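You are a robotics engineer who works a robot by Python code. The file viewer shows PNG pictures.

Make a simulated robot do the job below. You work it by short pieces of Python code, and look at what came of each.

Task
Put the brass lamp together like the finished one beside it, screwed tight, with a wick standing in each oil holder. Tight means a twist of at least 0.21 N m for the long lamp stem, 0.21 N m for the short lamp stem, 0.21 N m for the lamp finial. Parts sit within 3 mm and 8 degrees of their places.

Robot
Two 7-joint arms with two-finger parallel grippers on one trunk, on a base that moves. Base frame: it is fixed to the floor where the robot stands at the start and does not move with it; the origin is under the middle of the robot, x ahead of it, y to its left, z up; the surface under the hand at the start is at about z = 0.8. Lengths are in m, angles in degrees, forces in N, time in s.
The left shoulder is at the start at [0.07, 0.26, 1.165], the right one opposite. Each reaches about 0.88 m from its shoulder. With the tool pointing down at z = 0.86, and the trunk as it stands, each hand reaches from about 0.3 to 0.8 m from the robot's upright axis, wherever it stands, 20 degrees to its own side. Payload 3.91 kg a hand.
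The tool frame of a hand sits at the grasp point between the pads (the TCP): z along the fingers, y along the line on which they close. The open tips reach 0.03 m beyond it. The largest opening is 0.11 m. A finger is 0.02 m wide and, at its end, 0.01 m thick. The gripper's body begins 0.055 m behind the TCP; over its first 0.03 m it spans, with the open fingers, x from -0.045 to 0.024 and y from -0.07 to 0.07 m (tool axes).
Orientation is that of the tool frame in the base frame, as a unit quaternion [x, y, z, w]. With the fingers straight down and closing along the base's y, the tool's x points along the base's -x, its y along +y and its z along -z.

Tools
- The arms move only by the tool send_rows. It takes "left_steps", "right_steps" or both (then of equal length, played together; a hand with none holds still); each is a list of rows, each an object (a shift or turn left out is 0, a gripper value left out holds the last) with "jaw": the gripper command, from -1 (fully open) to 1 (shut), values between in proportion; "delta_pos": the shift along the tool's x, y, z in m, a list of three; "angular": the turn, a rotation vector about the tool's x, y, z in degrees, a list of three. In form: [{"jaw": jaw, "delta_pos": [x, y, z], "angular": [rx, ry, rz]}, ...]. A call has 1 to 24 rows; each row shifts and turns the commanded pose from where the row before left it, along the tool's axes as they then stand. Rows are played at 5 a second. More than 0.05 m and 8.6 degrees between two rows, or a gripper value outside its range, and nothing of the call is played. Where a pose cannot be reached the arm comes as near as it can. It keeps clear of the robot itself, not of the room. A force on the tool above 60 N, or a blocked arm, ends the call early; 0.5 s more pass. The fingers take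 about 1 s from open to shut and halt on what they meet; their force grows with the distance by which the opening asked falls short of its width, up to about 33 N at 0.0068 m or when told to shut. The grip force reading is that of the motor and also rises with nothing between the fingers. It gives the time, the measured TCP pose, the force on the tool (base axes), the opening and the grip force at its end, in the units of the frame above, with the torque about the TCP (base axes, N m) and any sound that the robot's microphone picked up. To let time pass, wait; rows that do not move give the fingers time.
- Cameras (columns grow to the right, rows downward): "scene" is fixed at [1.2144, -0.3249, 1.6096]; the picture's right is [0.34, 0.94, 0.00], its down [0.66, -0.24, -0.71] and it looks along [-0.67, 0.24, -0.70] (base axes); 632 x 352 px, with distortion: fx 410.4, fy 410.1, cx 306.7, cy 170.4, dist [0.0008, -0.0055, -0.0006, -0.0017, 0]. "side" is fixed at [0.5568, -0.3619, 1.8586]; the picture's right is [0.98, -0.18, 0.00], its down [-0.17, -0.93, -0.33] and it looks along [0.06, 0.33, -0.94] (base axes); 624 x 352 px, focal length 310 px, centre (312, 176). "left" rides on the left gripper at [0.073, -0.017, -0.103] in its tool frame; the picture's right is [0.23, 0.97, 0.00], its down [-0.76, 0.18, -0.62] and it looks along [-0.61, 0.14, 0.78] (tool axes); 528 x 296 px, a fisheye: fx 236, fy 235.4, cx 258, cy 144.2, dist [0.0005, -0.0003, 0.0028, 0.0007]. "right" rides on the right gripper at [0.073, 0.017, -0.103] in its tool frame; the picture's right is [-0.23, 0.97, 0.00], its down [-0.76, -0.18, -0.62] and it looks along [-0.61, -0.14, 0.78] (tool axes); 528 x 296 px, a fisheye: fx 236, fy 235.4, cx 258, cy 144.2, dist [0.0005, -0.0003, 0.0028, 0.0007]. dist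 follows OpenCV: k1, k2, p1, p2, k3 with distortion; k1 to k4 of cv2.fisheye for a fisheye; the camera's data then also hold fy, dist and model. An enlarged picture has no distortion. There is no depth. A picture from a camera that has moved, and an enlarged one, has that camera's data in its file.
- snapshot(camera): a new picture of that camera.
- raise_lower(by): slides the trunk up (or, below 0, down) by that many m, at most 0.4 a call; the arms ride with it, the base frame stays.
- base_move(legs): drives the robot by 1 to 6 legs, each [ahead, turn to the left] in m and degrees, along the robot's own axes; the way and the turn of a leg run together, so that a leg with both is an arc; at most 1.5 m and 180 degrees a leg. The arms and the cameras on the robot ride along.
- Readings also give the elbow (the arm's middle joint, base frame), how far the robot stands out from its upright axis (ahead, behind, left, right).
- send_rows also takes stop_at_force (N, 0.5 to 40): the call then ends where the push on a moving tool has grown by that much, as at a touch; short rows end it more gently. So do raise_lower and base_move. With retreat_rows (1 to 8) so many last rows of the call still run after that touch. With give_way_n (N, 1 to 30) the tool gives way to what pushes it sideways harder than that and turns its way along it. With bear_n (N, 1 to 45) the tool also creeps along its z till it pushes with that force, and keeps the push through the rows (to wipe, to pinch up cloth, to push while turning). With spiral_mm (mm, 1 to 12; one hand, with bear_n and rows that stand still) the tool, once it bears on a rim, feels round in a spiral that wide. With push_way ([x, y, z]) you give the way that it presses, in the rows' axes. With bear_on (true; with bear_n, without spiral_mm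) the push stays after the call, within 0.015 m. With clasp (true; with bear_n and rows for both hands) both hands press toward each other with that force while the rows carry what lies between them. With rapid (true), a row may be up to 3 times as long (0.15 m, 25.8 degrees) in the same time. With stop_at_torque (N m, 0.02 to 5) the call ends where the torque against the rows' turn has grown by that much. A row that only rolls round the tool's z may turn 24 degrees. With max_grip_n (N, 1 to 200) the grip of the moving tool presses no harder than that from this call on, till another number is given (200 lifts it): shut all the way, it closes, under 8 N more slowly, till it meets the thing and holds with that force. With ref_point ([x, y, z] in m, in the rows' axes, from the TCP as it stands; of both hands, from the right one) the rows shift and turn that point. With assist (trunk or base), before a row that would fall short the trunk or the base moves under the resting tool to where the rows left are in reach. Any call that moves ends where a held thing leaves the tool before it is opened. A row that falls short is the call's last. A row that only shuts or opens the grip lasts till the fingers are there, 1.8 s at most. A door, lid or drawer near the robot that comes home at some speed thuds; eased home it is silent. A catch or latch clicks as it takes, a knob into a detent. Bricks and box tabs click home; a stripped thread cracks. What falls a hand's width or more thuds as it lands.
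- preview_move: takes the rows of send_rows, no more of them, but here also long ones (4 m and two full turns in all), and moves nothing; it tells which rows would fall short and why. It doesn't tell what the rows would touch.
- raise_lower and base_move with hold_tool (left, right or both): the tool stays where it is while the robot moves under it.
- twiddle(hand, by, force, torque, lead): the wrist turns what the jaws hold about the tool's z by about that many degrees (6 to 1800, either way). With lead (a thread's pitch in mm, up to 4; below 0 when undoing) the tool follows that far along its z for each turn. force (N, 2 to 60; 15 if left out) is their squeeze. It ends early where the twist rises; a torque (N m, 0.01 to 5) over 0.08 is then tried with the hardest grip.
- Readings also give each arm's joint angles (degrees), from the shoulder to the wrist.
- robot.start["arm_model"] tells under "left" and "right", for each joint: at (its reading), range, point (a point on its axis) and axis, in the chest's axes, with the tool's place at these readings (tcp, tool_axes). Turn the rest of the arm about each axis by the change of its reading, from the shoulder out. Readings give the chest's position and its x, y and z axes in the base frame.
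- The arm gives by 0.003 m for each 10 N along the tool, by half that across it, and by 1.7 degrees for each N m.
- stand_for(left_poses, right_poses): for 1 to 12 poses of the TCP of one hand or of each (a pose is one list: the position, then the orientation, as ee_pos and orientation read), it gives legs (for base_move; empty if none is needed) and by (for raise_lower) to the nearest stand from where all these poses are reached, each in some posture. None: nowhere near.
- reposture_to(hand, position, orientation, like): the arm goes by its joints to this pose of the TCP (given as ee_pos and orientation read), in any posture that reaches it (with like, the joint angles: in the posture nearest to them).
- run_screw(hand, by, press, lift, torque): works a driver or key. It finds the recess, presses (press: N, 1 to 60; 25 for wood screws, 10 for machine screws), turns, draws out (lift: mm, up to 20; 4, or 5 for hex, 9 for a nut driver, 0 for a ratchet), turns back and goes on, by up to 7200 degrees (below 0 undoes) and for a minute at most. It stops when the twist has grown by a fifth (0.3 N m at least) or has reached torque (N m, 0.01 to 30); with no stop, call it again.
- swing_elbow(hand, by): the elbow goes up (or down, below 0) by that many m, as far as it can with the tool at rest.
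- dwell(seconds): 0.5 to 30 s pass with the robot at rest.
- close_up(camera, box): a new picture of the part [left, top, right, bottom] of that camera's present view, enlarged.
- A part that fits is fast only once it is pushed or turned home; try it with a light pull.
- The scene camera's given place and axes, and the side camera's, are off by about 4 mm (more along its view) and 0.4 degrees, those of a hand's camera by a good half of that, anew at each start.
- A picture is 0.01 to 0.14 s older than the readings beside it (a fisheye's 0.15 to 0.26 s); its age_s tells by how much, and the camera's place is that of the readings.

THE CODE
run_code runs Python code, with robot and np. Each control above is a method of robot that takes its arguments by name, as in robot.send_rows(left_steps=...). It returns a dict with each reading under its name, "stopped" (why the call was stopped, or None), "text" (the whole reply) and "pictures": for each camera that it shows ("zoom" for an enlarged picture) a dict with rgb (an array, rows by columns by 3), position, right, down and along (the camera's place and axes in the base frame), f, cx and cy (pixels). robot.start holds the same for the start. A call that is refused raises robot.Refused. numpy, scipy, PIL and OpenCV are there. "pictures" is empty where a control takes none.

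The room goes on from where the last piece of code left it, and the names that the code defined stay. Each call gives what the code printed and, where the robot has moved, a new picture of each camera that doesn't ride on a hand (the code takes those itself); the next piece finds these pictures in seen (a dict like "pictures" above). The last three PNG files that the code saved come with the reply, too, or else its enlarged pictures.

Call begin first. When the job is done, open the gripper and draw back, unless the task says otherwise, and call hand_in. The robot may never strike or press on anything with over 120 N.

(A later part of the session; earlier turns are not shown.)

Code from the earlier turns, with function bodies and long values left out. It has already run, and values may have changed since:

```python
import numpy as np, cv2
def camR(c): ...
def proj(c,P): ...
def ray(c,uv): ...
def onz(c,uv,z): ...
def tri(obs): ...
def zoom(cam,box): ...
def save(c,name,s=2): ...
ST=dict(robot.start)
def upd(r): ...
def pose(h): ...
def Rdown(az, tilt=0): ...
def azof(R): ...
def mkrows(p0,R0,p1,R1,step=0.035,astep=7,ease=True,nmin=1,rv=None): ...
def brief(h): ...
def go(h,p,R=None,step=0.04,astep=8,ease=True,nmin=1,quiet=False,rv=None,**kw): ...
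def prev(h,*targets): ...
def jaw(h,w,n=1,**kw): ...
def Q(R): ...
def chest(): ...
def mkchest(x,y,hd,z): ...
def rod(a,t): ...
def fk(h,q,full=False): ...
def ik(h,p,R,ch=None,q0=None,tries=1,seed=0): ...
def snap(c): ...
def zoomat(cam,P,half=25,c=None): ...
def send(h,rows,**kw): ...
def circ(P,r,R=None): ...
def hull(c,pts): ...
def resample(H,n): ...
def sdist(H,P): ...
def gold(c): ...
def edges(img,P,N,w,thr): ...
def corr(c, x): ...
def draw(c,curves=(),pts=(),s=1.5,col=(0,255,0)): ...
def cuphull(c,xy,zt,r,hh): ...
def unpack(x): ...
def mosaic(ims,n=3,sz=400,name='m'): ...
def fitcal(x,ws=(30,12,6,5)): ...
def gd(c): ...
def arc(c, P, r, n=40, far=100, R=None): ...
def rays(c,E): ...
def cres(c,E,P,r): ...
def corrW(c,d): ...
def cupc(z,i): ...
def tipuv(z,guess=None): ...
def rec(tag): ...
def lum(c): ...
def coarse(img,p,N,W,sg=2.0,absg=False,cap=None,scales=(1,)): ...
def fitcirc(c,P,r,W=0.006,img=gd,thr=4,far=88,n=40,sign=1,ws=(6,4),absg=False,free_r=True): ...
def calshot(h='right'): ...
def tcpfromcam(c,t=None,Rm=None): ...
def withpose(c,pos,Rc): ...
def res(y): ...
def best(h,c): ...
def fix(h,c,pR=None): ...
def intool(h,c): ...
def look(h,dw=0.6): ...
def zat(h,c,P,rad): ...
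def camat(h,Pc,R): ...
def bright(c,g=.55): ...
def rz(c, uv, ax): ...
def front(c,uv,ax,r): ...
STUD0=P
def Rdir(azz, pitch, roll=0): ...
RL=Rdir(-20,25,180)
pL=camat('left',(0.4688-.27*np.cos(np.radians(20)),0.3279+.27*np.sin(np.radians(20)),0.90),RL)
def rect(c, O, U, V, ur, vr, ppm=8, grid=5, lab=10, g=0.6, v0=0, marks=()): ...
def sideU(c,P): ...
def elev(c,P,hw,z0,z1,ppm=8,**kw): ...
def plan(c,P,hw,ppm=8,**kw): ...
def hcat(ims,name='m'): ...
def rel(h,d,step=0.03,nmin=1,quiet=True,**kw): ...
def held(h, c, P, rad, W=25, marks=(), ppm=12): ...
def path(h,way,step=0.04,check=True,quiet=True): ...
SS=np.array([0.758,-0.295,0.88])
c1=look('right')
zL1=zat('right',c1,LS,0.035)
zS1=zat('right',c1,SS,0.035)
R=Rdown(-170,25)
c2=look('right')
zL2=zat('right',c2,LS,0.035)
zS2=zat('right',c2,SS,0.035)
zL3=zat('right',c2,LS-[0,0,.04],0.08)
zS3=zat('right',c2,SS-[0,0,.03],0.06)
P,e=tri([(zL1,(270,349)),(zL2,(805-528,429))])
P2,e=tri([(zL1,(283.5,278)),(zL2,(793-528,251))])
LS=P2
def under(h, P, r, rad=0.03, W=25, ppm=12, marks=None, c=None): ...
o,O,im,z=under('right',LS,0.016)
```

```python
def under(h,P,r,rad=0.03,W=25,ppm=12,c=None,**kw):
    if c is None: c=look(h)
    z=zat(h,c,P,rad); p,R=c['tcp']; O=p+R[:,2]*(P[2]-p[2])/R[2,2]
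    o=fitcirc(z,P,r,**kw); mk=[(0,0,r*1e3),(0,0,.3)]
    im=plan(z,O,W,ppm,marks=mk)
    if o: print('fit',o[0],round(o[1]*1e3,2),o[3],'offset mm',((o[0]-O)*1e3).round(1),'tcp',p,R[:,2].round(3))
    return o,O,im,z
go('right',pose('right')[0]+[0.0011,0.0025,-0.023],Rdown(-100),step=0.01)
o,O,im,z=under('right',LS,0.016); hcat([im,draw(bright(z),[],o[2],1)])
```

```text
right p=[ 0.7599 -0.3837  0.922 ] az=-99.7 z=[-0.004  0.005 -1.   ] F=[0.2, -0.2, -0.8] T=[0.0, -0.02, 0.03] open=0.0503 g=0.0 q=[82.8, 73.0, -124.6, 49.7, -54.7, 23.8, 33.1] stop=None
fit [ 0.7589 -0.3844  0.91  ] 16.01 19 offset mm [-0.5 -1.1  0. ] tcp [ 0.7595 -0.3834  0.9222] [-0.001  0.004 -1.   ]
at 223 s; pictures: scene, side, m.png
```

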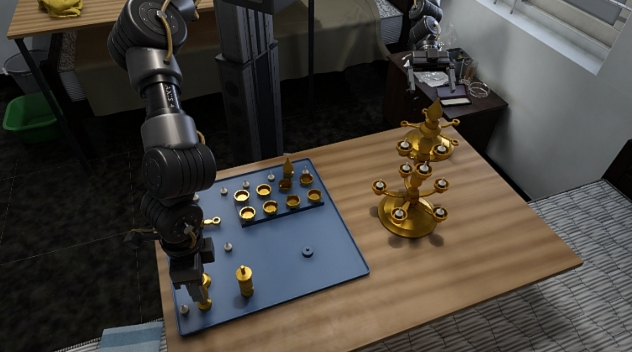

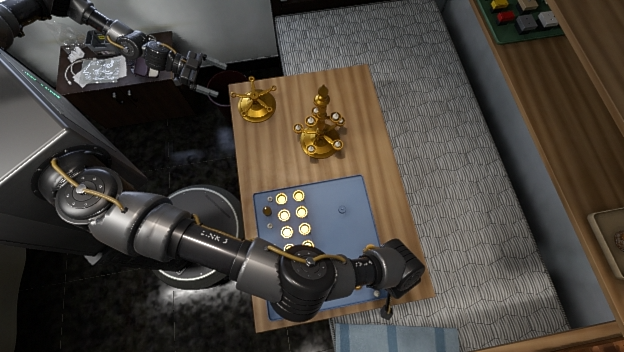

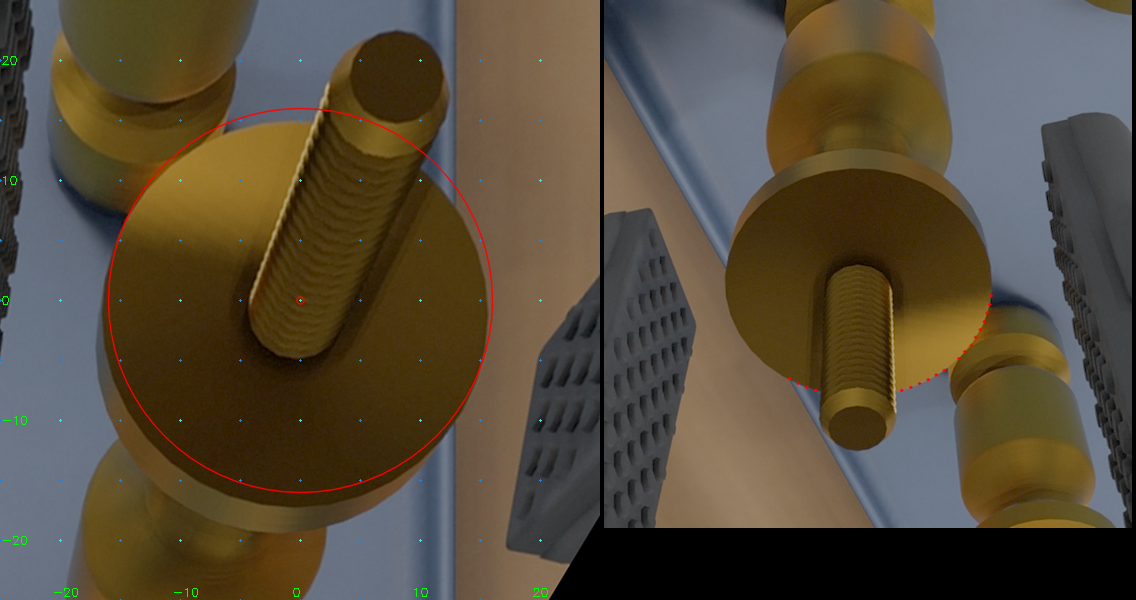

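```python
rel('right',(-0.0005,-0.0011,0))
jaw('right',0.038)
o,O,im,z=under('right',LS,0.016)
send('right',[{'jaw':1}]); print(brief('right'))
rel('right',(0,0,0.03),step=0.01,quiet=False)
c=look('right'); print(brief('right'))
zt,im2=held('right',c,(0,0,0.012),0.035,marks=[(0,0,16),(0,0,.3)])
zt2,im3=held('right',c,(0,0,0.104),0.035,marks=[(0,0,14),(0,0,.3)])
hcat([im2,im3])
```

```text
fit [ 0.7581 -0.3861  0.91  ] 15.98 22 offset mm [-0.2 -0.1  0. ] tcp [ 0.7584 -0.386   0.9223] [-0.001  0.005 -1.   ]
right p=[ 0.7577 -0.3849  0.9216] az=-99.8 z=[-0.001  0.004 -1.   ] F=[0.4, -0.4, 0.5] T=[-0.02, -0.02, 0.0] open=0.0312 g=32.8 q=[83.0, 73.3, -124.5, 50.0, -54.9, 23.5, 33.0] stop=None
right p=[ 0.7572 -0.3854  0.951 ] az=-99.8 z=[-0.004  0.005 -1.   ] F=[-0.9, -0.5, -3.9] T=[-0.01, 0.06, 0.01] open=0.0312 g=32.5 q=[89.3, 75.4, -123.9, 52.0, -61.4, 20.5, 30.0] stop=None
right p=[ 0.7571 -0.3855  0.9511] az=-99.8 z=[-0.004  0.005 -1.   ] F=[-0.7, 0.5, -4.1] T=[0.0, 0.01, -0.01] open=0.0312 g=32.9 q=[89.3, 75.4, -123.9, 51.9, -61.4, 20.6, 30.0] stop=None
at 228 s; pictures: scene, side, m.png
```

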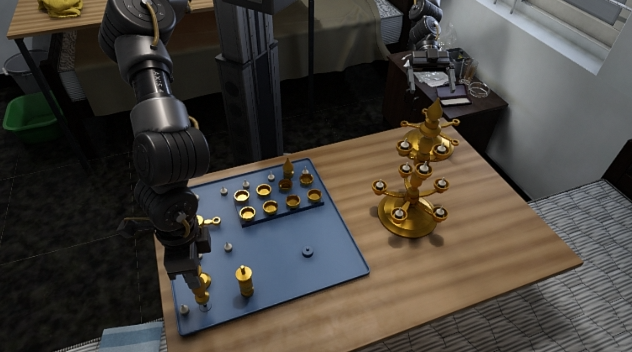

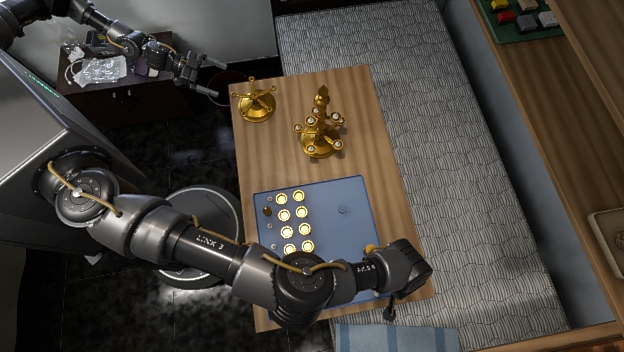

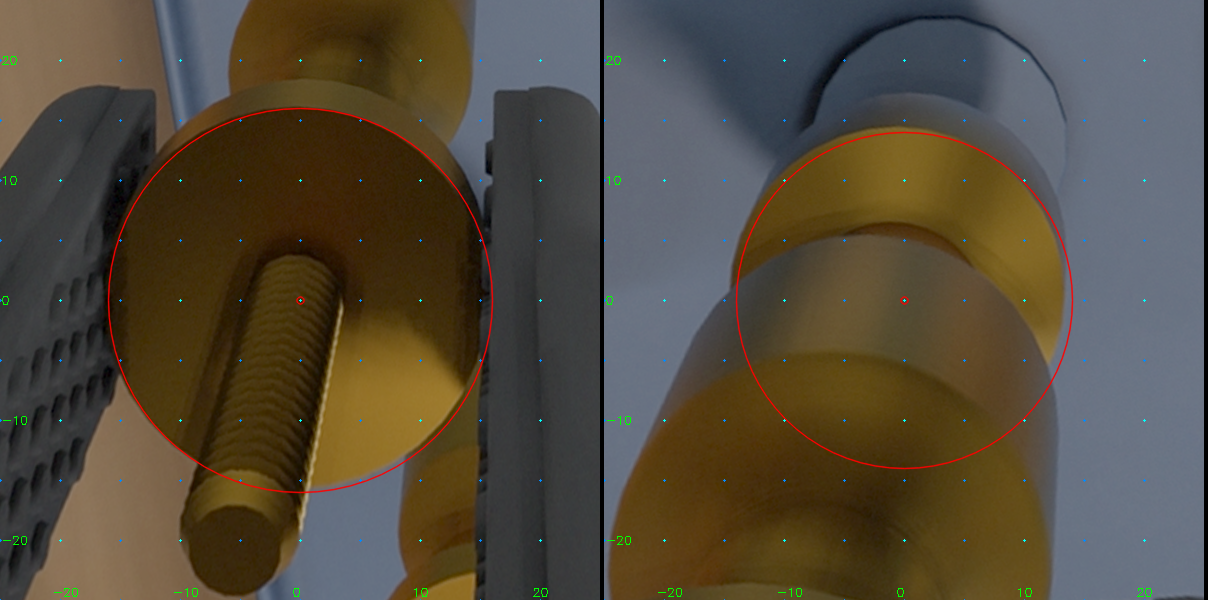

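```python
path('right',[((0.755,-0.385,1.0),Rdown(-100)),((0.66,-0.35,1.0),Rdown(-80)),((0.58,-0.15,1.01),Rdown(-20)),((0.48,0.06,1.05),Rdown(30)),((0.46,0.2,1.06),Rdown(70)),((0.4686,0.3273,1.05),Rdown(70)),((0.4686,0.3273,1.010),Rdown(70))],step=0.03)
c=look('right'); cl=look('left'); print(c['tcp'][0],c['tcp'][1][:,2])
a=zat('left',cl,(.4688,.3279,.89),.035); a2=zat('left',cl,(.4688,.3279,.94),.09)
z=zat('right',c,(.4688,.3279,.885),.035)
hcat([elev(a,STUD0,25,865,920,12),elev(a2,STUD0,30,860,1020,4.1),bright(z['rgb'])])
```

```text
right p=[0.4694 0.3275 1.0096] az=70.4 z=[ 0.003 -0.    -1.   ] F=[-0.1, 0.1, -3.9] T=[-0.04, 0.02, 0.03] open=0.0312 g=33.0 q=[96.6, -1.5, -116.7, 72.4, -66.1, 14.1, -46.5] stop=None elbow [0.4892, 0.1033, 1.3594]
[0.4694 0.3275 1.0095] [ 0.0018 -0.0004 -1.    ]
at 245 s; pictures: scene, side, m.png
```

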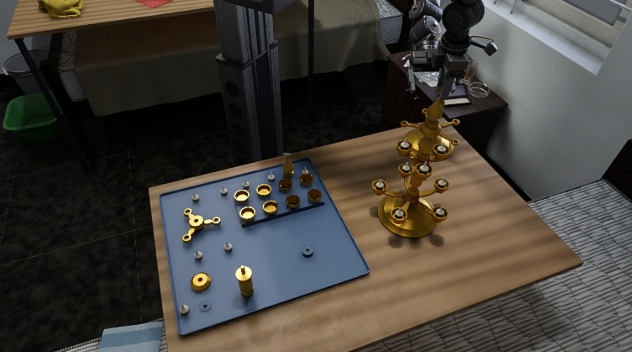

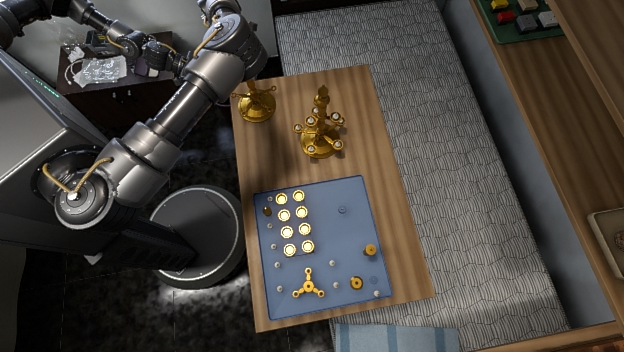

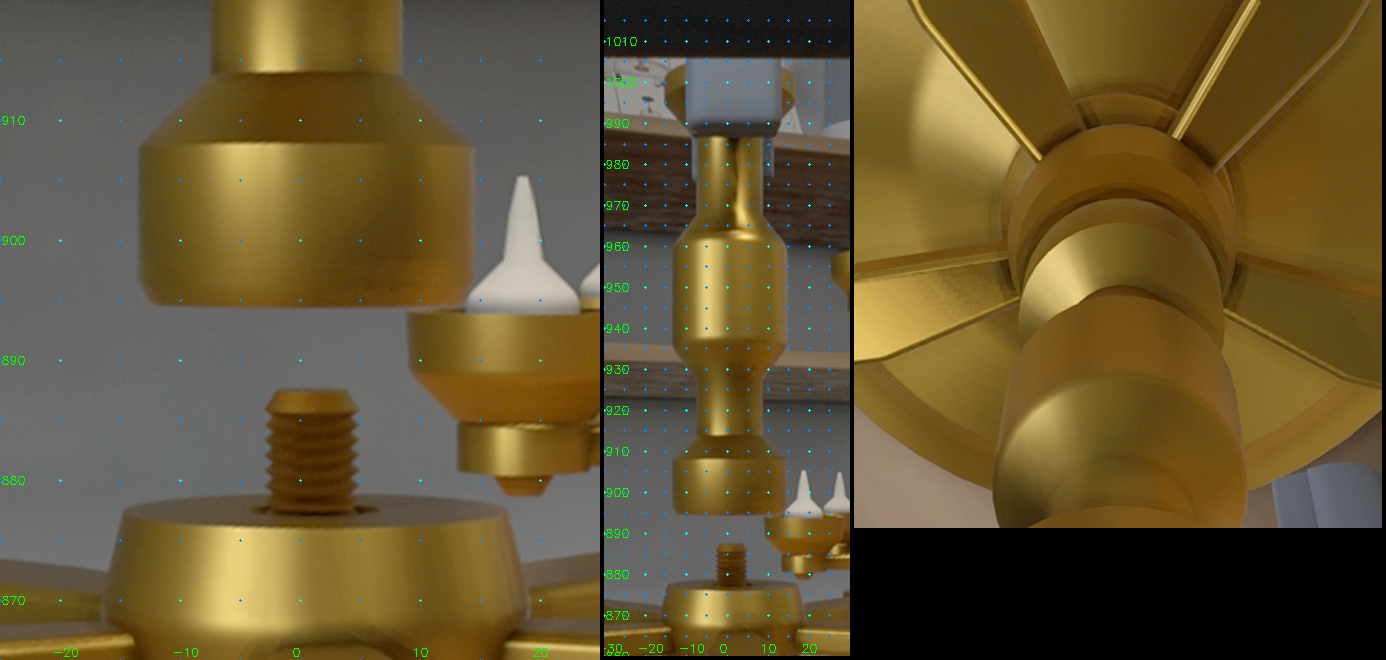

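```python
dz=-0.002 # left-view heights to right-hand heights
def planU(c,P,W,ppm,marks):
    R=c['tcp'][1]; x=R[:,0].copy(); x[2]=0; x/=np.linalg.norm(x); yv=np.array([x[1],-x[0],0])
    return rect(c,P,yv,x,(-W,W),(-W,W),ppm,marks=marks)
A=np.array([0.4688,0.3279])
hcat([planU(z,[*A,0.908+dz],22,11,[(0,0,14)]),planU(z,[*A,0.8775+dz],22,11,[(0,0,16)]),planU(z,[*A,0.8555+dz],22,11,[(0,0,19)])])
```

```text
at 245 s; pictures: m.png
```

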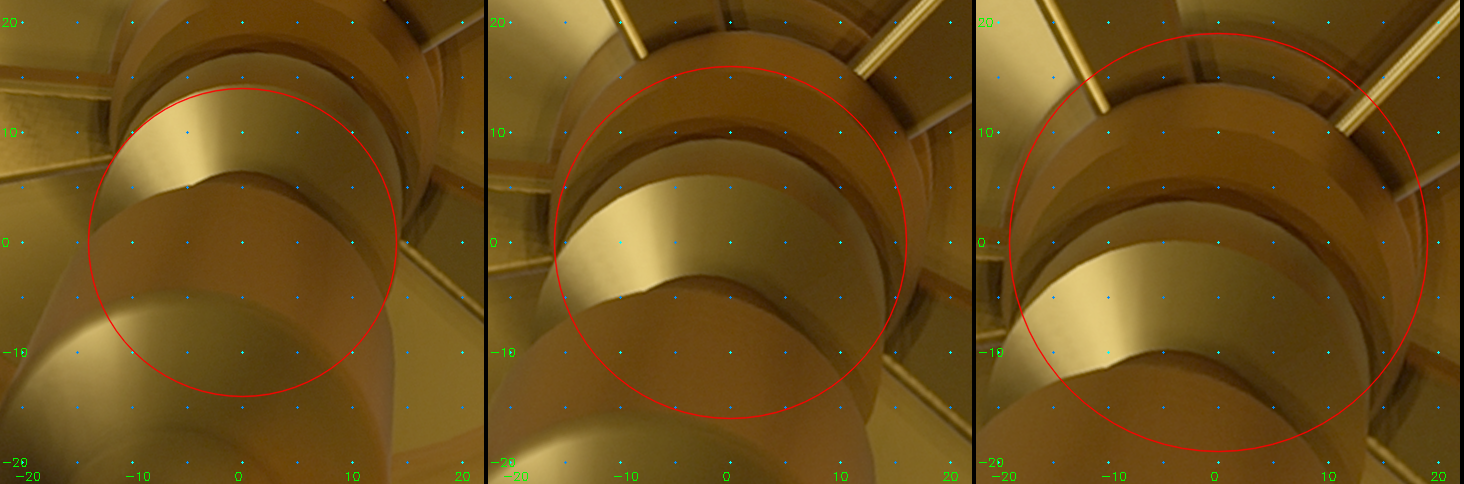

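```python
rel('right',(-0.0006,-0.0002,-0.003))
r=rel('right',(0,0,-0.012),step=0.001,ease=False,stop_at_force=4,quiet=False)
cl=look('left'); print(brief('right')); a=zat('left',cl,(.4688,.3279,.89),.035); hcat([elev(a,STUD0,25,865,920,12)])
```

```text
STOPPED stopped in row 10 (right hand): the force on the tool changed by as much as was asked; the commanded pose now lies on the row's line, as far along as the tool got
right p=[0.4696 0.3267 0.998 ] az=70.4 z=[ 0.002 -0.003 -1.   ] F=[0.1, 0.5, -5.8] T=[-0.1, -0.01, 0.05] open=0.0312 g=32.9 q=[95.3, -2.0, -117.3, 71.4, -65.5, 13.6, -46.8] stop=stopped in row 10 (right hand): the force on the tool changed by as much as was asked; the commanded pose now lies on the row's line, as far along as the tool got
right p=[0.4696 0.3267 0.998 ] az=70.4 z=[ 0.002 -0.003 -1.   ] F=[-2.7, 0.4, -5.3] T=[-0.09, 0.03, -0.02] open=0.0312 g=33.0 q=[95.3, -2.0, -117.3, 71.4, -65.5, 13.6, -46.9] stop=None
at 249 s; pictures: scene, side, m.png
```

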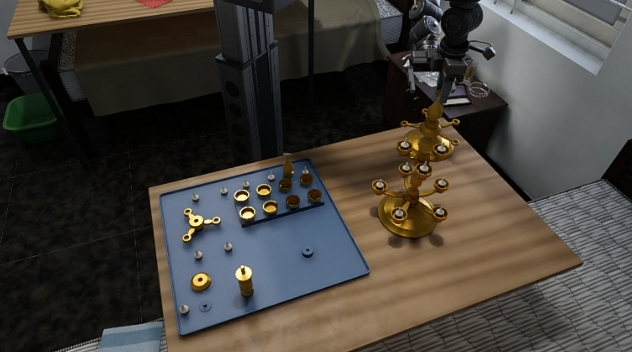

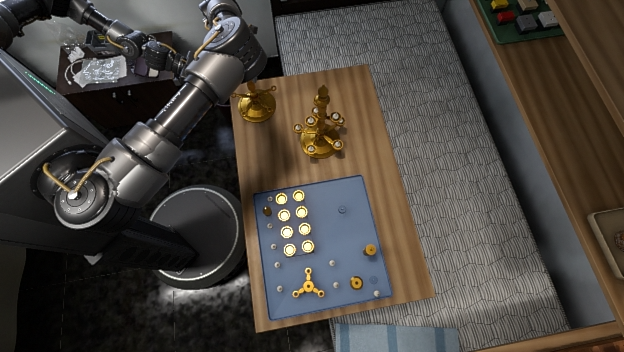

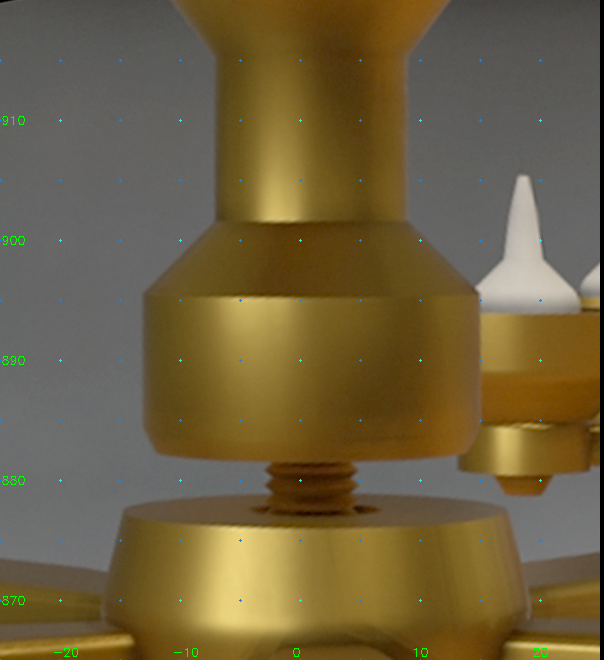

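```python
def turn(h,deg,lead=1.5,per=12,**kw):
    n=int(np.ceil(abs(deg)/per)); d=deg/n
    return send(h,[{'angular':[0,0,d],'delta_pos':[0,0,lead*1e-3*d/360]}]*n,**kw)
def meanF(h,s=1.0):
    upd(robot.dwell(seconds=s)); return np.array(ST[h+'_contact_force']),np.array(ST[h+'_torque'])
r=turn('right',170,stop_at_torque=0.15); print(brief('right'))
cl=look('left'); print(brief('right')); a=zat('left',cl,(.4688,.3279,.89),.035); hcat([elev(a,STUD0,25,865,920,12)])
```

```text
right p=[0.4688 0.3289 0.9957] az=-100.1 z=[-0.003  0.003 -1.   ] F=[0.7, 1.9, -0.7] T=[0.1, -0.02, 0.04] open=0.0312 g=33.0 q=[92.1, -0.9, -111.1, 69.3, -70.6, 9.3, 119.8] stop=None
right p=[0.4688 0.3289 0.9957] az=-99.8 z=[-0.001  0.004 -1.   ] F=[-0.1, 2.4, -4.4] T=[0.03, 0.01, -0.05] open=0.0312 g=32.8 q=[92.2, -0.9, -111.0, 69.6, -70.6, 9.3, 119.8] stop=None
at 253 s; pictures: scene, side, m.png
```

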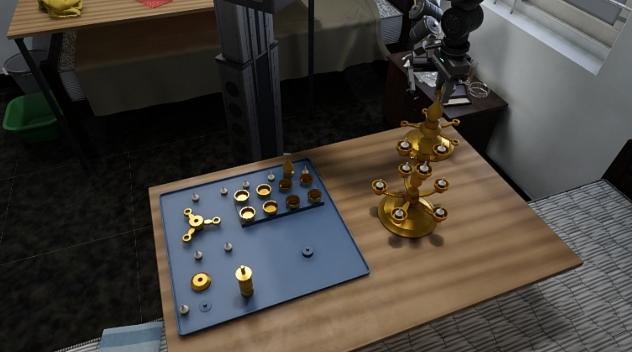

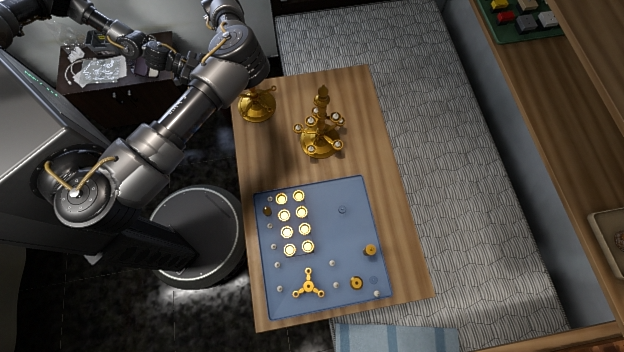

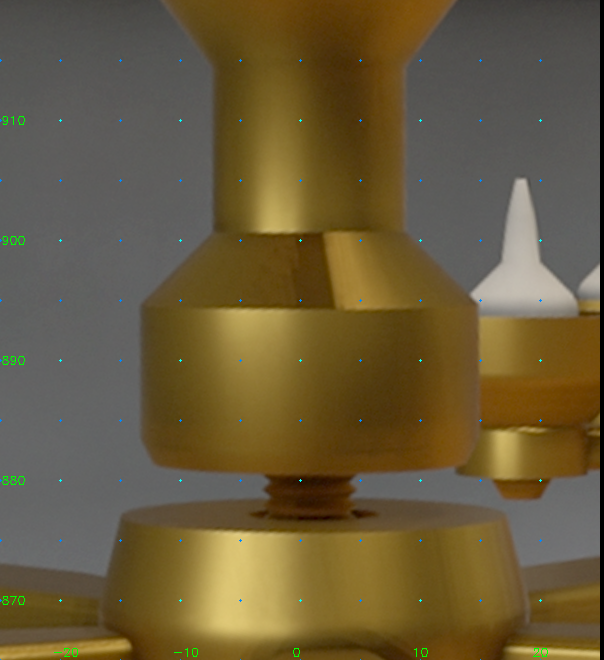

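```python
r=upd(robot.twiddle(hand='right',by=720,force=20,torque=0.08,lead=1.5)); print(r['text'][:900]); print(r['text'][-500:]); print(brief('right'))
cl=look('left'); a=zat('left',cl,(.4688,.3279,.89),.035); hcat([elev(a,STUD0,25,865,920,12)])
```

```text
clock: 300.2
left_ee_pos: [0.3371, 0.393, 0.9228]
left_orientation: [0.146, 0.829, -0.09, 0.532]
left_contact_force: [-0.3, 1.1, 0.1]
left_mean force: [-0.23, -0.02, -0.01]
left_torque: [0.02, -0.02, 0.0]
left_opening: 0.1103
left_grasp_force: 0.0
left_joint angles: [59.3, 41.4, -111.5, 103.0, 15.2, -10.4, 60.2]
left_elbow: [-0.0487, 0.5838, 1.1664]
right_ee_pos: [0.4675, 0.3274, 0.9942]
right_orientation: [-0.646, 0.763, -0.002, 0.003]
right_contact_force: [1.1, 0.0, 0.3]
right_mean force: [0.06, 0.27, 0.11]
right_torque: [0.05, 0.0, -0.01]
right_opening: 0.0484
right_grasp_force: 0.0
right_joint angles: [83.5, 0.3, -92.7, 64.1, -84.7, -5.1, 111.6]
right_elbow: [0.4924, 0.0978, 1.2873]
trunk travel left (down, up): [-0.84, 0.1]
robot x, y, heading: [0.0, 0.0, 38.4]
stands out: [0.631, 0.284, 0.567, 0.323]
chest position: [0.0006, 0.0007, 1.3307]
chest axes: [[0.7836, 0.6212, -0.0003], [
t_mean force: [0.06, 0.27, 0.11]
right_torque: [0.05, 0.0, -0.01]
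right_opening: 0.0484
right_grasp_force: 0.0
right_joint angles: [83.5, 0.3, -92.7, 64.1, -84.7, -5.1, 111.6]
right_elbow: [0.4924, 0.0978, 1.2873]
trunk travel left (down, up): [-0.84, 0.1]
robot x, y, heading: [0.0, 0.0, 38.4]
stands out: [0.631, 0.284, 0.567, 0.323]
chest position: [0.0006, 0.0007, 1.3307]
chest axes: [[0.7836, 0.6212, -0.0003], [-0.6212, 0.7836, -0.0002], [0.0001, 0.0003, 1.0]]
fingers rolled: 720.0
strokes: 5
right p=[0.4675 0.3274 0.9942] az=-99.5 z=[ 0.007  0.001 -1.   ] F=[1.1, 0.0, 0.3] T=[0.05, 0.0, -0.01] open=0.0484 g=0.0 q=[83.5, 0.3, -92.7, 64.1, -84.7, -5.1, 111.6] stop=None
at 301 s; pictures: scene, side, m.png
```

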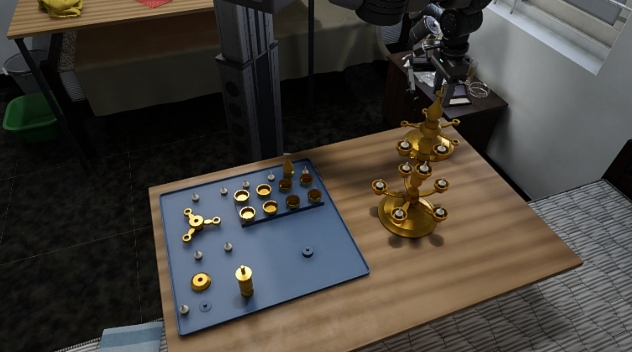

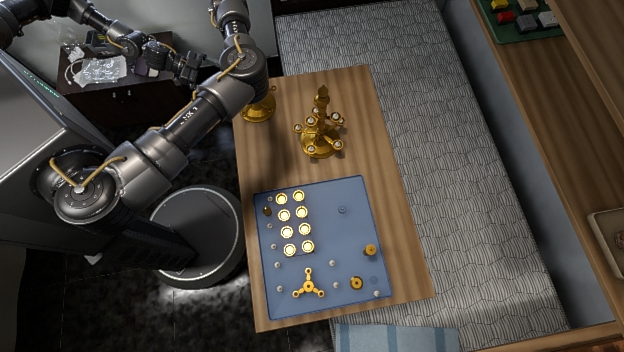

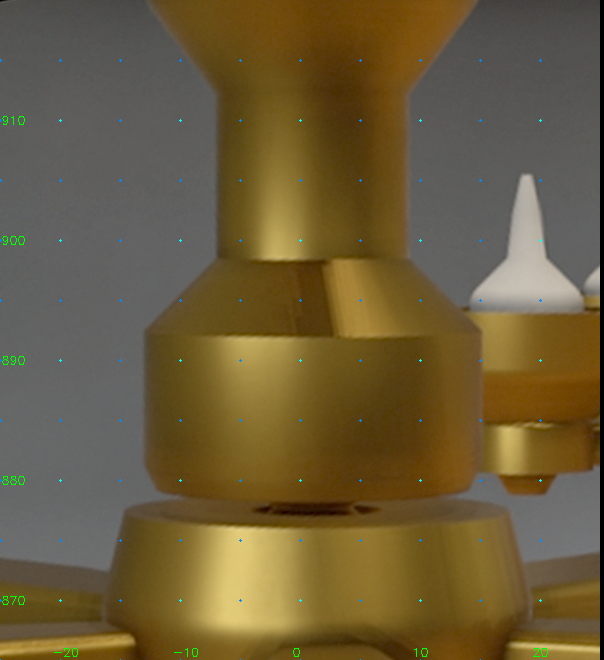

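```python
def unwind(h,deg,per=20):
    n=int(np.ceil(abs(deg)/per)); return send(h,[{'angular':[0,0,-deg/n]}]*n)
def level(h,xy=None,z=None):
    p,R=pose(h); q=p.copy()
    if xy is not None: q[:2]=xy
    if z is not None: q[2]=z
    go(h,q,Rdown(azof(R)),quiet=True)
upd(robot.swing_elbow(hand='right',by=0.07)); print(brief('right'))
unwind('right',240); print(brief('right'))
DISC=np.array([0.4688,0.3279,pose('right')[0][2]-0.012])
o,O,im,z=under('right',DISC,0.016); hcat([im,draw(bright(z),[],o[2] if o else [],1)])
```

```text
right p=[0.4676 0.3278 0.9946] az=-99.5 z=[ 0.008 -0.001 -1.   ] F=[0.1, -0.4, 0.4] T=[0.03, -0.02, 0.0] open=0.0484 g=0.1 q=[97.7, -2.9, -121.8, 73.1, -61.1, 15.9, 125.9] stop=None
right p=[0.4688 0.3263 0.9942] az=140.6 z=[ 0.003 -0.003 -1.   ] F=[0.4, 1.1, -1.0] T=[0.0, 0.01, 0.0] open=0.0484 g=0.0 q=[101.7, -4.9, -130.0, 75.3, -52.4, 21.0, -109.1] stop=None
at 306 s; pictures: scene, side, m.png
```

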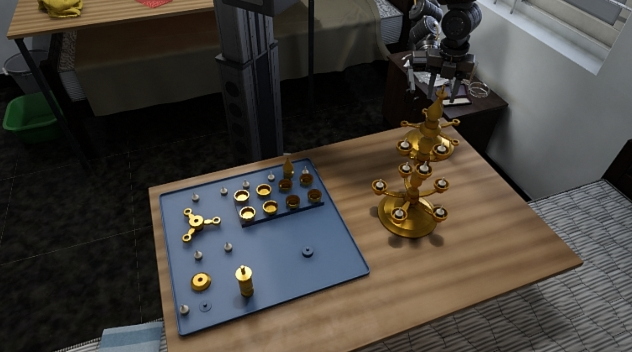

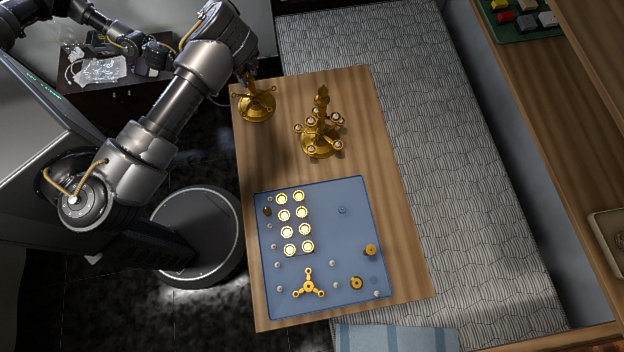

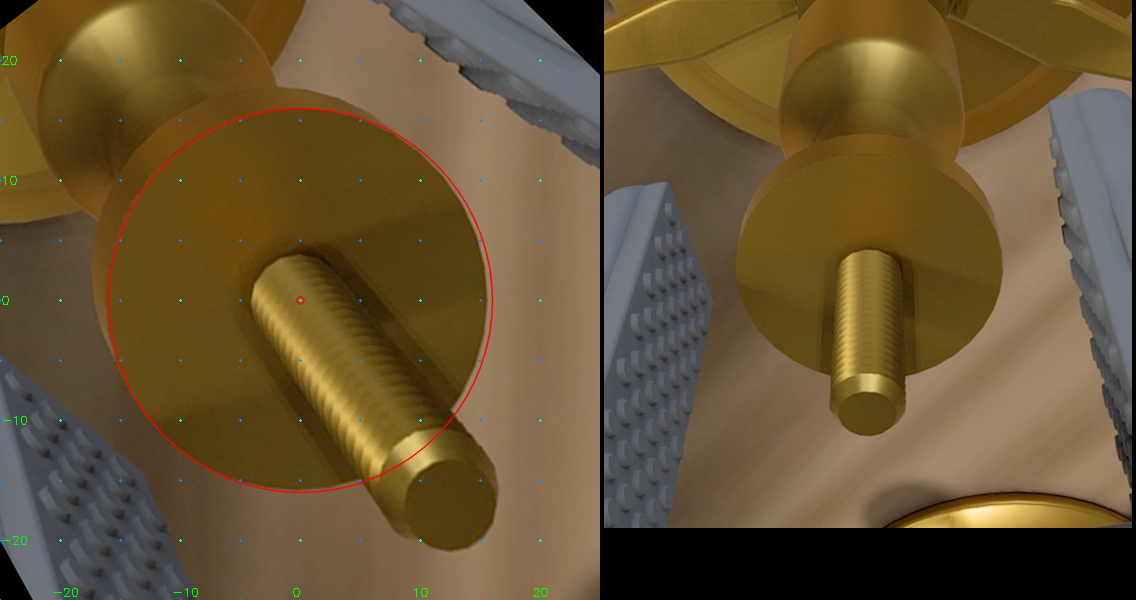

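```python
send('right',[{'jaw':1}]); print(meanF('right'))
r=turn('right',264,per=11,stop_at_torque=0.1); print(brief('right')); print(meanF('right'))
cl=look('left'); a=zat('left',cl,(.4688,.3279,.88),.04); hcat([elev(a,STUD0,35,845,910,10)])
```

```text
(array([1.6, 1.8, 0.9]), array([ 0.03, -0.06, -0.02]))
right p=[0.4687 0.3291 0.9924] az=-123.7 z=[-0.001  0.002 -1.   ] F=[-0.5, 1.0, -1.9] T=[0.03, 0.01, -0.03] open=0.0313 g=32.9 q=[92.1, -0.9, -110.4, 69.2, -71.5, 9.1, 143.3] stop=None
(array([-0.8,  0.8, -2.7]), array([0.17, 0.08, 0.04]))
at 315 s; pictures: scene, side, m.png
```

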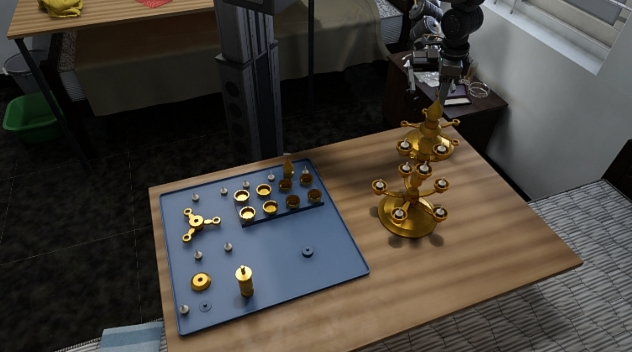

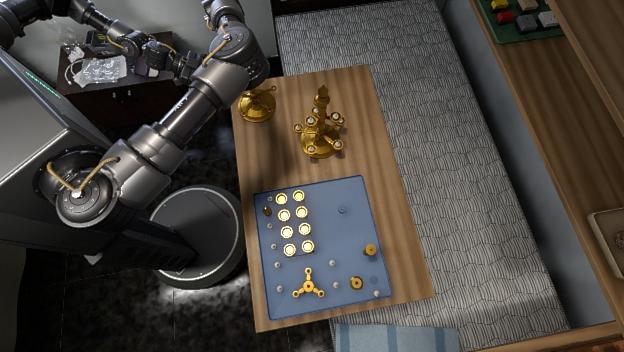

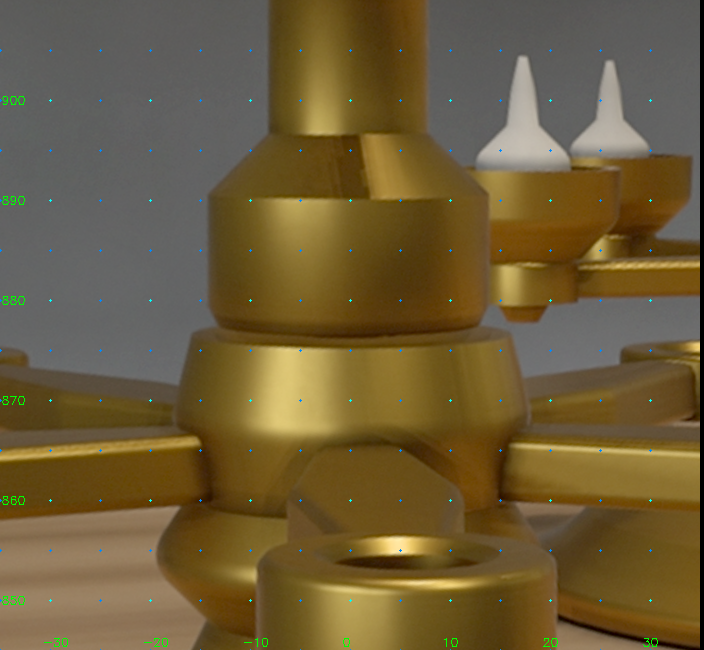

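```python
jaw('right',0.044); unwind('right',220); send('right',[{'jaw':1}]); print(brief('right'))
r=turn('right',200,per=5,stop_at_torque=0.1); print(brief('right')); print(meanF('right'))
cl=look('left'); a=zat('left',cl,(.4688,.3279,.88),.04); hcat([elev(a,STUD0,35,845,910,10)])
```

```text
right p=[0.4684 0.3281 0.9937] az=96.5 z=[ 0.005  0.003 -1.   ] F=[-1.3, -0.6, 0.7] T=[-0.04, 0.11, 0.01] open=0.0314 g=32.8 q=[100.1, -4.4, -127.8, 74.4, -54.8, 19.1, -66.6] stop=None
right p=[0.4688 0.3292 0.9933] az=-103.6 z=[ 0.001 -0.002 -1.   ] F=[-1.9, -0.6, 0.9] T=[-0.03, -0.07, -0.01] open=0.0314 g=32.7 q=[93.6, -1.3, -113.3, 70.2, -69.0, 11.1, 124.9] stop=None
(array([-1.8, -1.5,  0. ]), array([-0.15, -0.32, -0.04]))
at 330 s; pictures: scene, side, m.png
```

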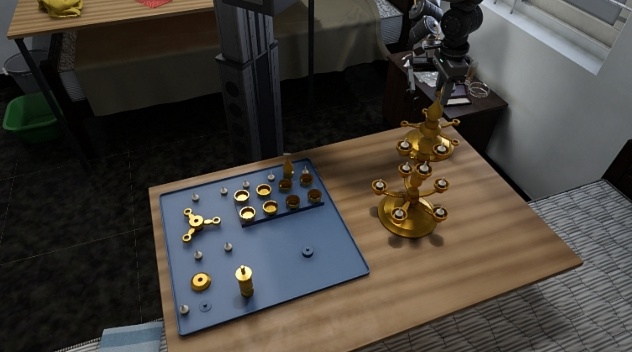

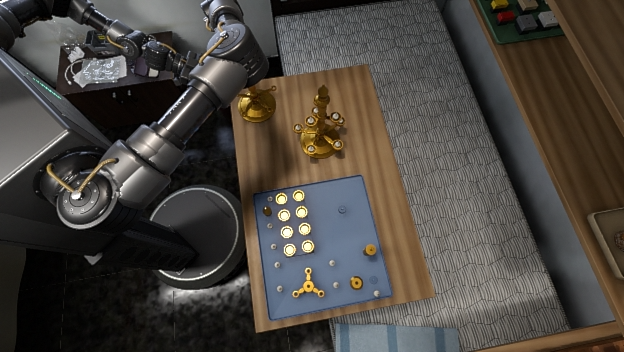

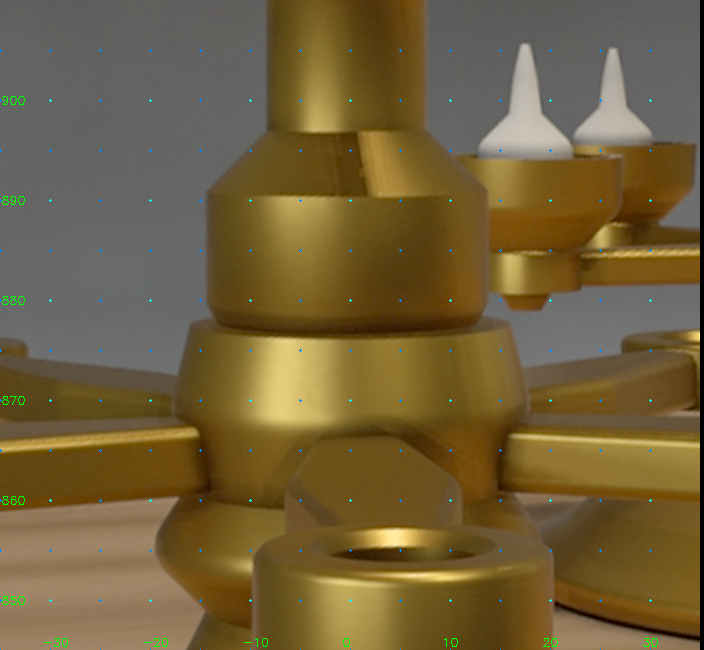

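```python
jaw('right',0.044); unwind('right',200); send('right',[{'jaw':1}]); print(brief('right'))
r=turn('right',120,per=5,stop_at_torque=0.1); print(brief('right')); print(meanF('right'))
cl=look('left'); a=zat('left',cl,(.4688,.3279,.88),.04); hcat([elev(a,STUD0,35,845,910,10)])
```

```text
right p=[0.4675 0.3279 0.994 ] az=96.5 z=[ 0.003  0.    -1.   ] F=[-0.8, -1.4, -0.2] T=[-0.03, -0.01, 0.02] open=0.0313 g=33.4 q=[100.5, -4.6, -128.8, 74.6, -53.6, 19.9, -66.0] stop=None
STOPPED stopped in row 19 (right hand): the torque grew by the amount asked; the commanded pose is now the measured one
right p=[0.4687 0.3279 0.9939] az=7.3 z=[-0.004 -0.002 -1.   ] F=[-2.8, -0.2, 0.9] T=[0.01, -0.01, -0.14] open=0.0313 g=33.0 q=[93.5, -1.5, -113.5, 69.9, -68.9, 11.3, 13.8] stop=stopped in row 19 (right hand): the torque grew by the amount asked; the commanded pose is now the measured one
(array([-0.9, -1.6,  0.1]), array([-0.02,  0.06, -0.12]))
at 341 s; pictures: scene, side, m.png
```

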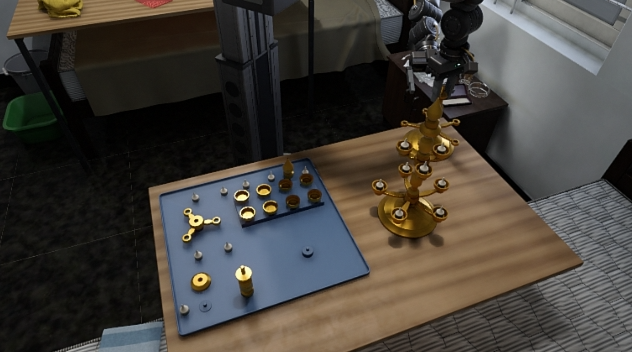

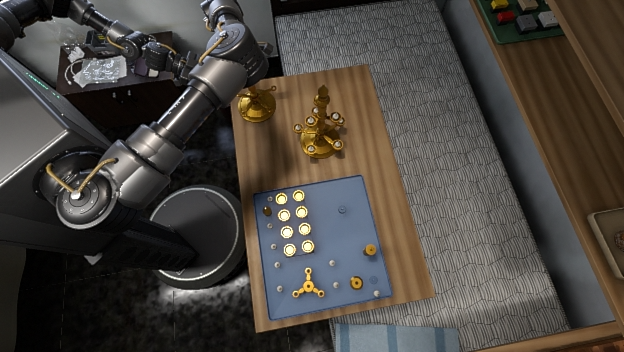

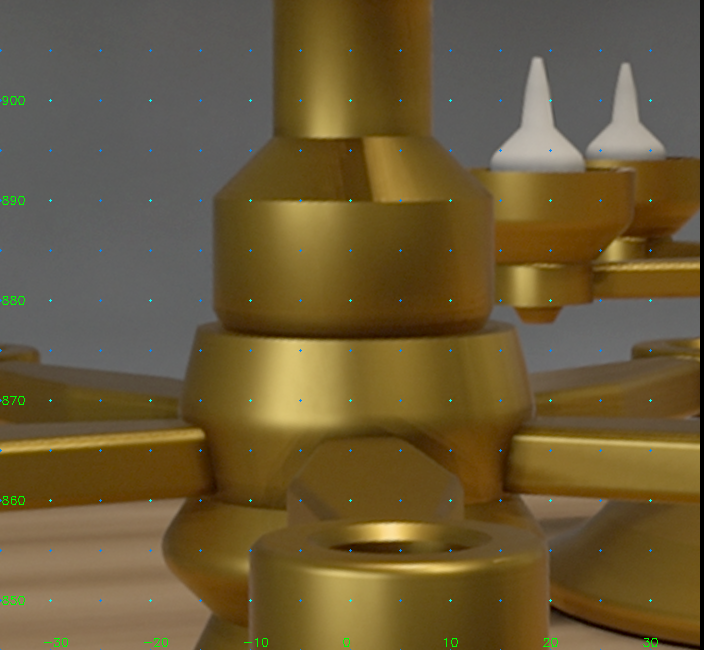

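```python
def twist(h,n=3):
    T=[ST[h+'_torque'][2]]
    for i in range(n): upd(robot.dwell(seconds=0.5)); T.append(ST[h+'_torque'][2])
    return np.array(T)
def tighten(h,goal,stepdeg=2,nmax=20):
    for i in range(nmax):
        send(h,[{'angular':[0,0,stepdeg]}]); T=twist(h,2); print(i,round(azof(pose(h)[1]),1),T,ST[h+'_contact_force'])
        if T.mean()>=goal: break
tighten('right',0.2,2,10)
cl=look('left'); a=zat('left',cl,(.4688,.3279,.88),.04); hcat([elev(a,STUD0,35,845,910,10)])
```

```text
0 6.1 [0.16 0.13 0.13] [0.8, -0.4, 3.6]
1 4.4 [0.16 0.15 0.14] [-0.5, -3.2, 2.5]
2 2.4 [0.22 0.18 0.19] [-1.8, -0.7, 2.3]
3 0.2 [0.05 0.11 0.09] [0.0, -1.0, 3.0]
4 -1.6 [0.25 0.23 0.23] [0.8, -0.9, 1.6]
at 349 s; pictures: scene, side, m.png
```

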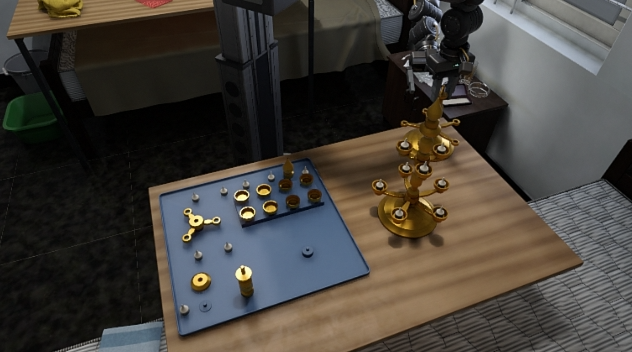

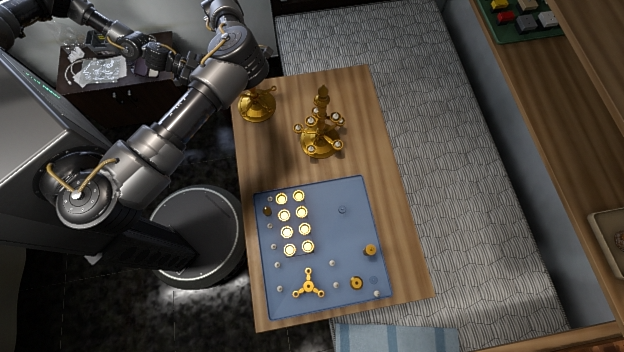

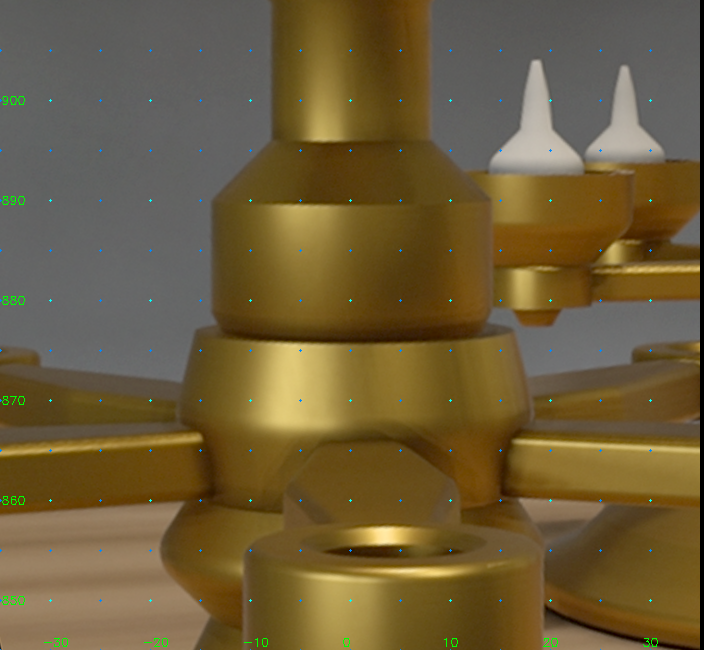

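```python
tighten('right',0.32,2,10)
cl=look('left'); a=zat('left',cl,(.4688,.3279,.88),.04); hcat([elev(a,STUD0,35,845,910,10)])
```

```text
0 -3.8 [0.28 0.22 0.17] [0.7, -0.8, 3.0]
1 -5.4 [0.3  0.2  0.24] [-1.8, -0.8, 1.8]
2 -7.5 [0.24 0.28 0.18] [-1.4, -0.1, 1.6]
3 -9.6 [0.31 0.28 0.19] [-0.1, 0.2, 2.3]
4 -11.6 [0.35 0.3  0.24] [-1.1, 0.1, 3.2]
5 -13.7 [0.35 0.29 0.25] [0.6, 0.0, 3.4]
6 -15.6 [0.36 0.32 0.32] [-2.3, 1.2, 2.5]
at 360 s; pictures: scene, side, m.png
```

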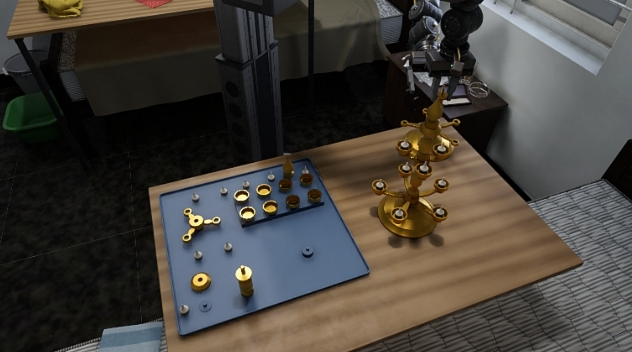

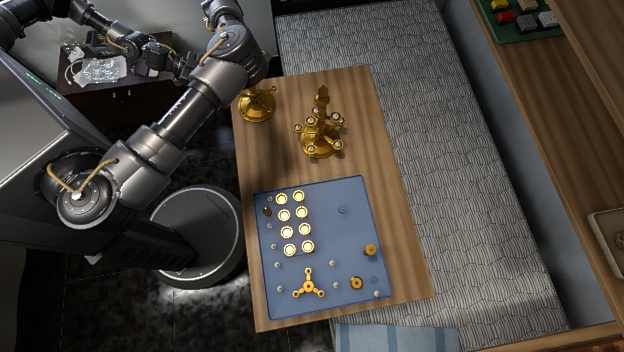

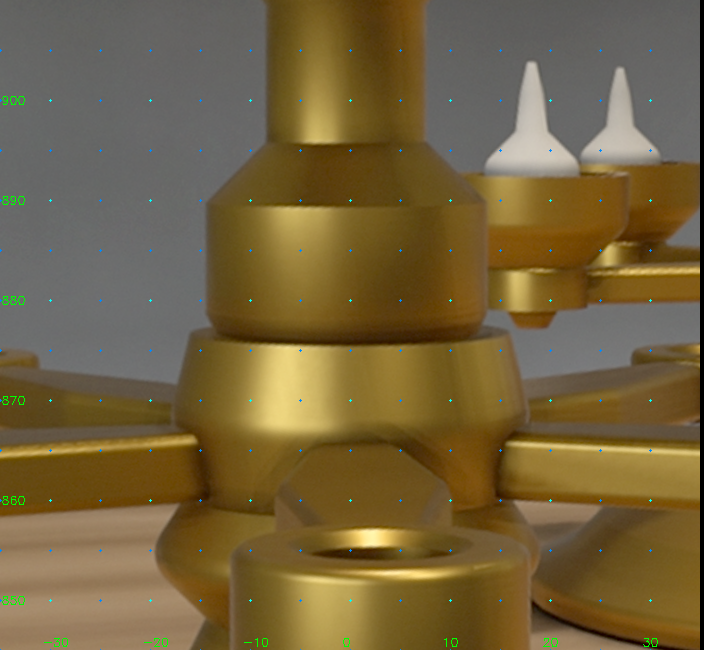

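```python
jaw('right',0.05); rel('right',(0,0,0.075),step=0.02)
c=look('right'); z=zat('right',c,(.4688,.3279,.875),.1)
save(plan(z,[.4688,.3279,.8665],100,4,grid=10,lab=20,marks=[(80.5*np.cos(t),80.5*np.sin(t),10) for t in np.radians(91+72*np.arange(5))]),'t',1)
path('right',[((0.46,0.2,1.07),Rdown(0)),((0.48,0.06,1.05),Rdown(0)),((0.56,-0.15,0.98),Rdown(-30)),((0.63,-0.33,0.93),Rdown(-90))])
c1=look('right'); save(c1,'r',2); W0=np.array([0.637,-0.311,0.825]); zw1=zat('right',c1,W0,0.025)
path('right',[((0.60,-0.315,0.885),Rdown(-170,25))])
c2=look('right'); zw2=zat('right',c2,W0,0.025)
mosaic([bright(zw1),bright(zw2)],2,528)
```

```text
right p=[ 0.6307 -0.3294  0.9305] az=-90.0 z=[-0.004 -0.001 -1.   ] F=[-0.1, -0.4, 0.2] T=[-0.01, 0.02, -0.01] open=0.0503 g=0.1 q=[99.8, 92.6, -125.8, 96.1, -64.4, -3.1, 41.2] stop=None elbow [0.4601, -0.4487, 1.3]
right p=[ 0.6003 -0.315   0.8851] az=-170.1 z=[ 0.412  0.073 -0.908] F=[-0.8, -0.3, -0.7] T=[0.0, 0.01, 0.0] open=0.0503 g=0.0 q=[74.0, 98.4, -127.6, 112.7, -15.1, -28.3, 115.4] stop=None elbow [0.4236, -0.4797, 1.3114]
at 376 s; pictures: scene, side, t.png, r.png, m.png
```

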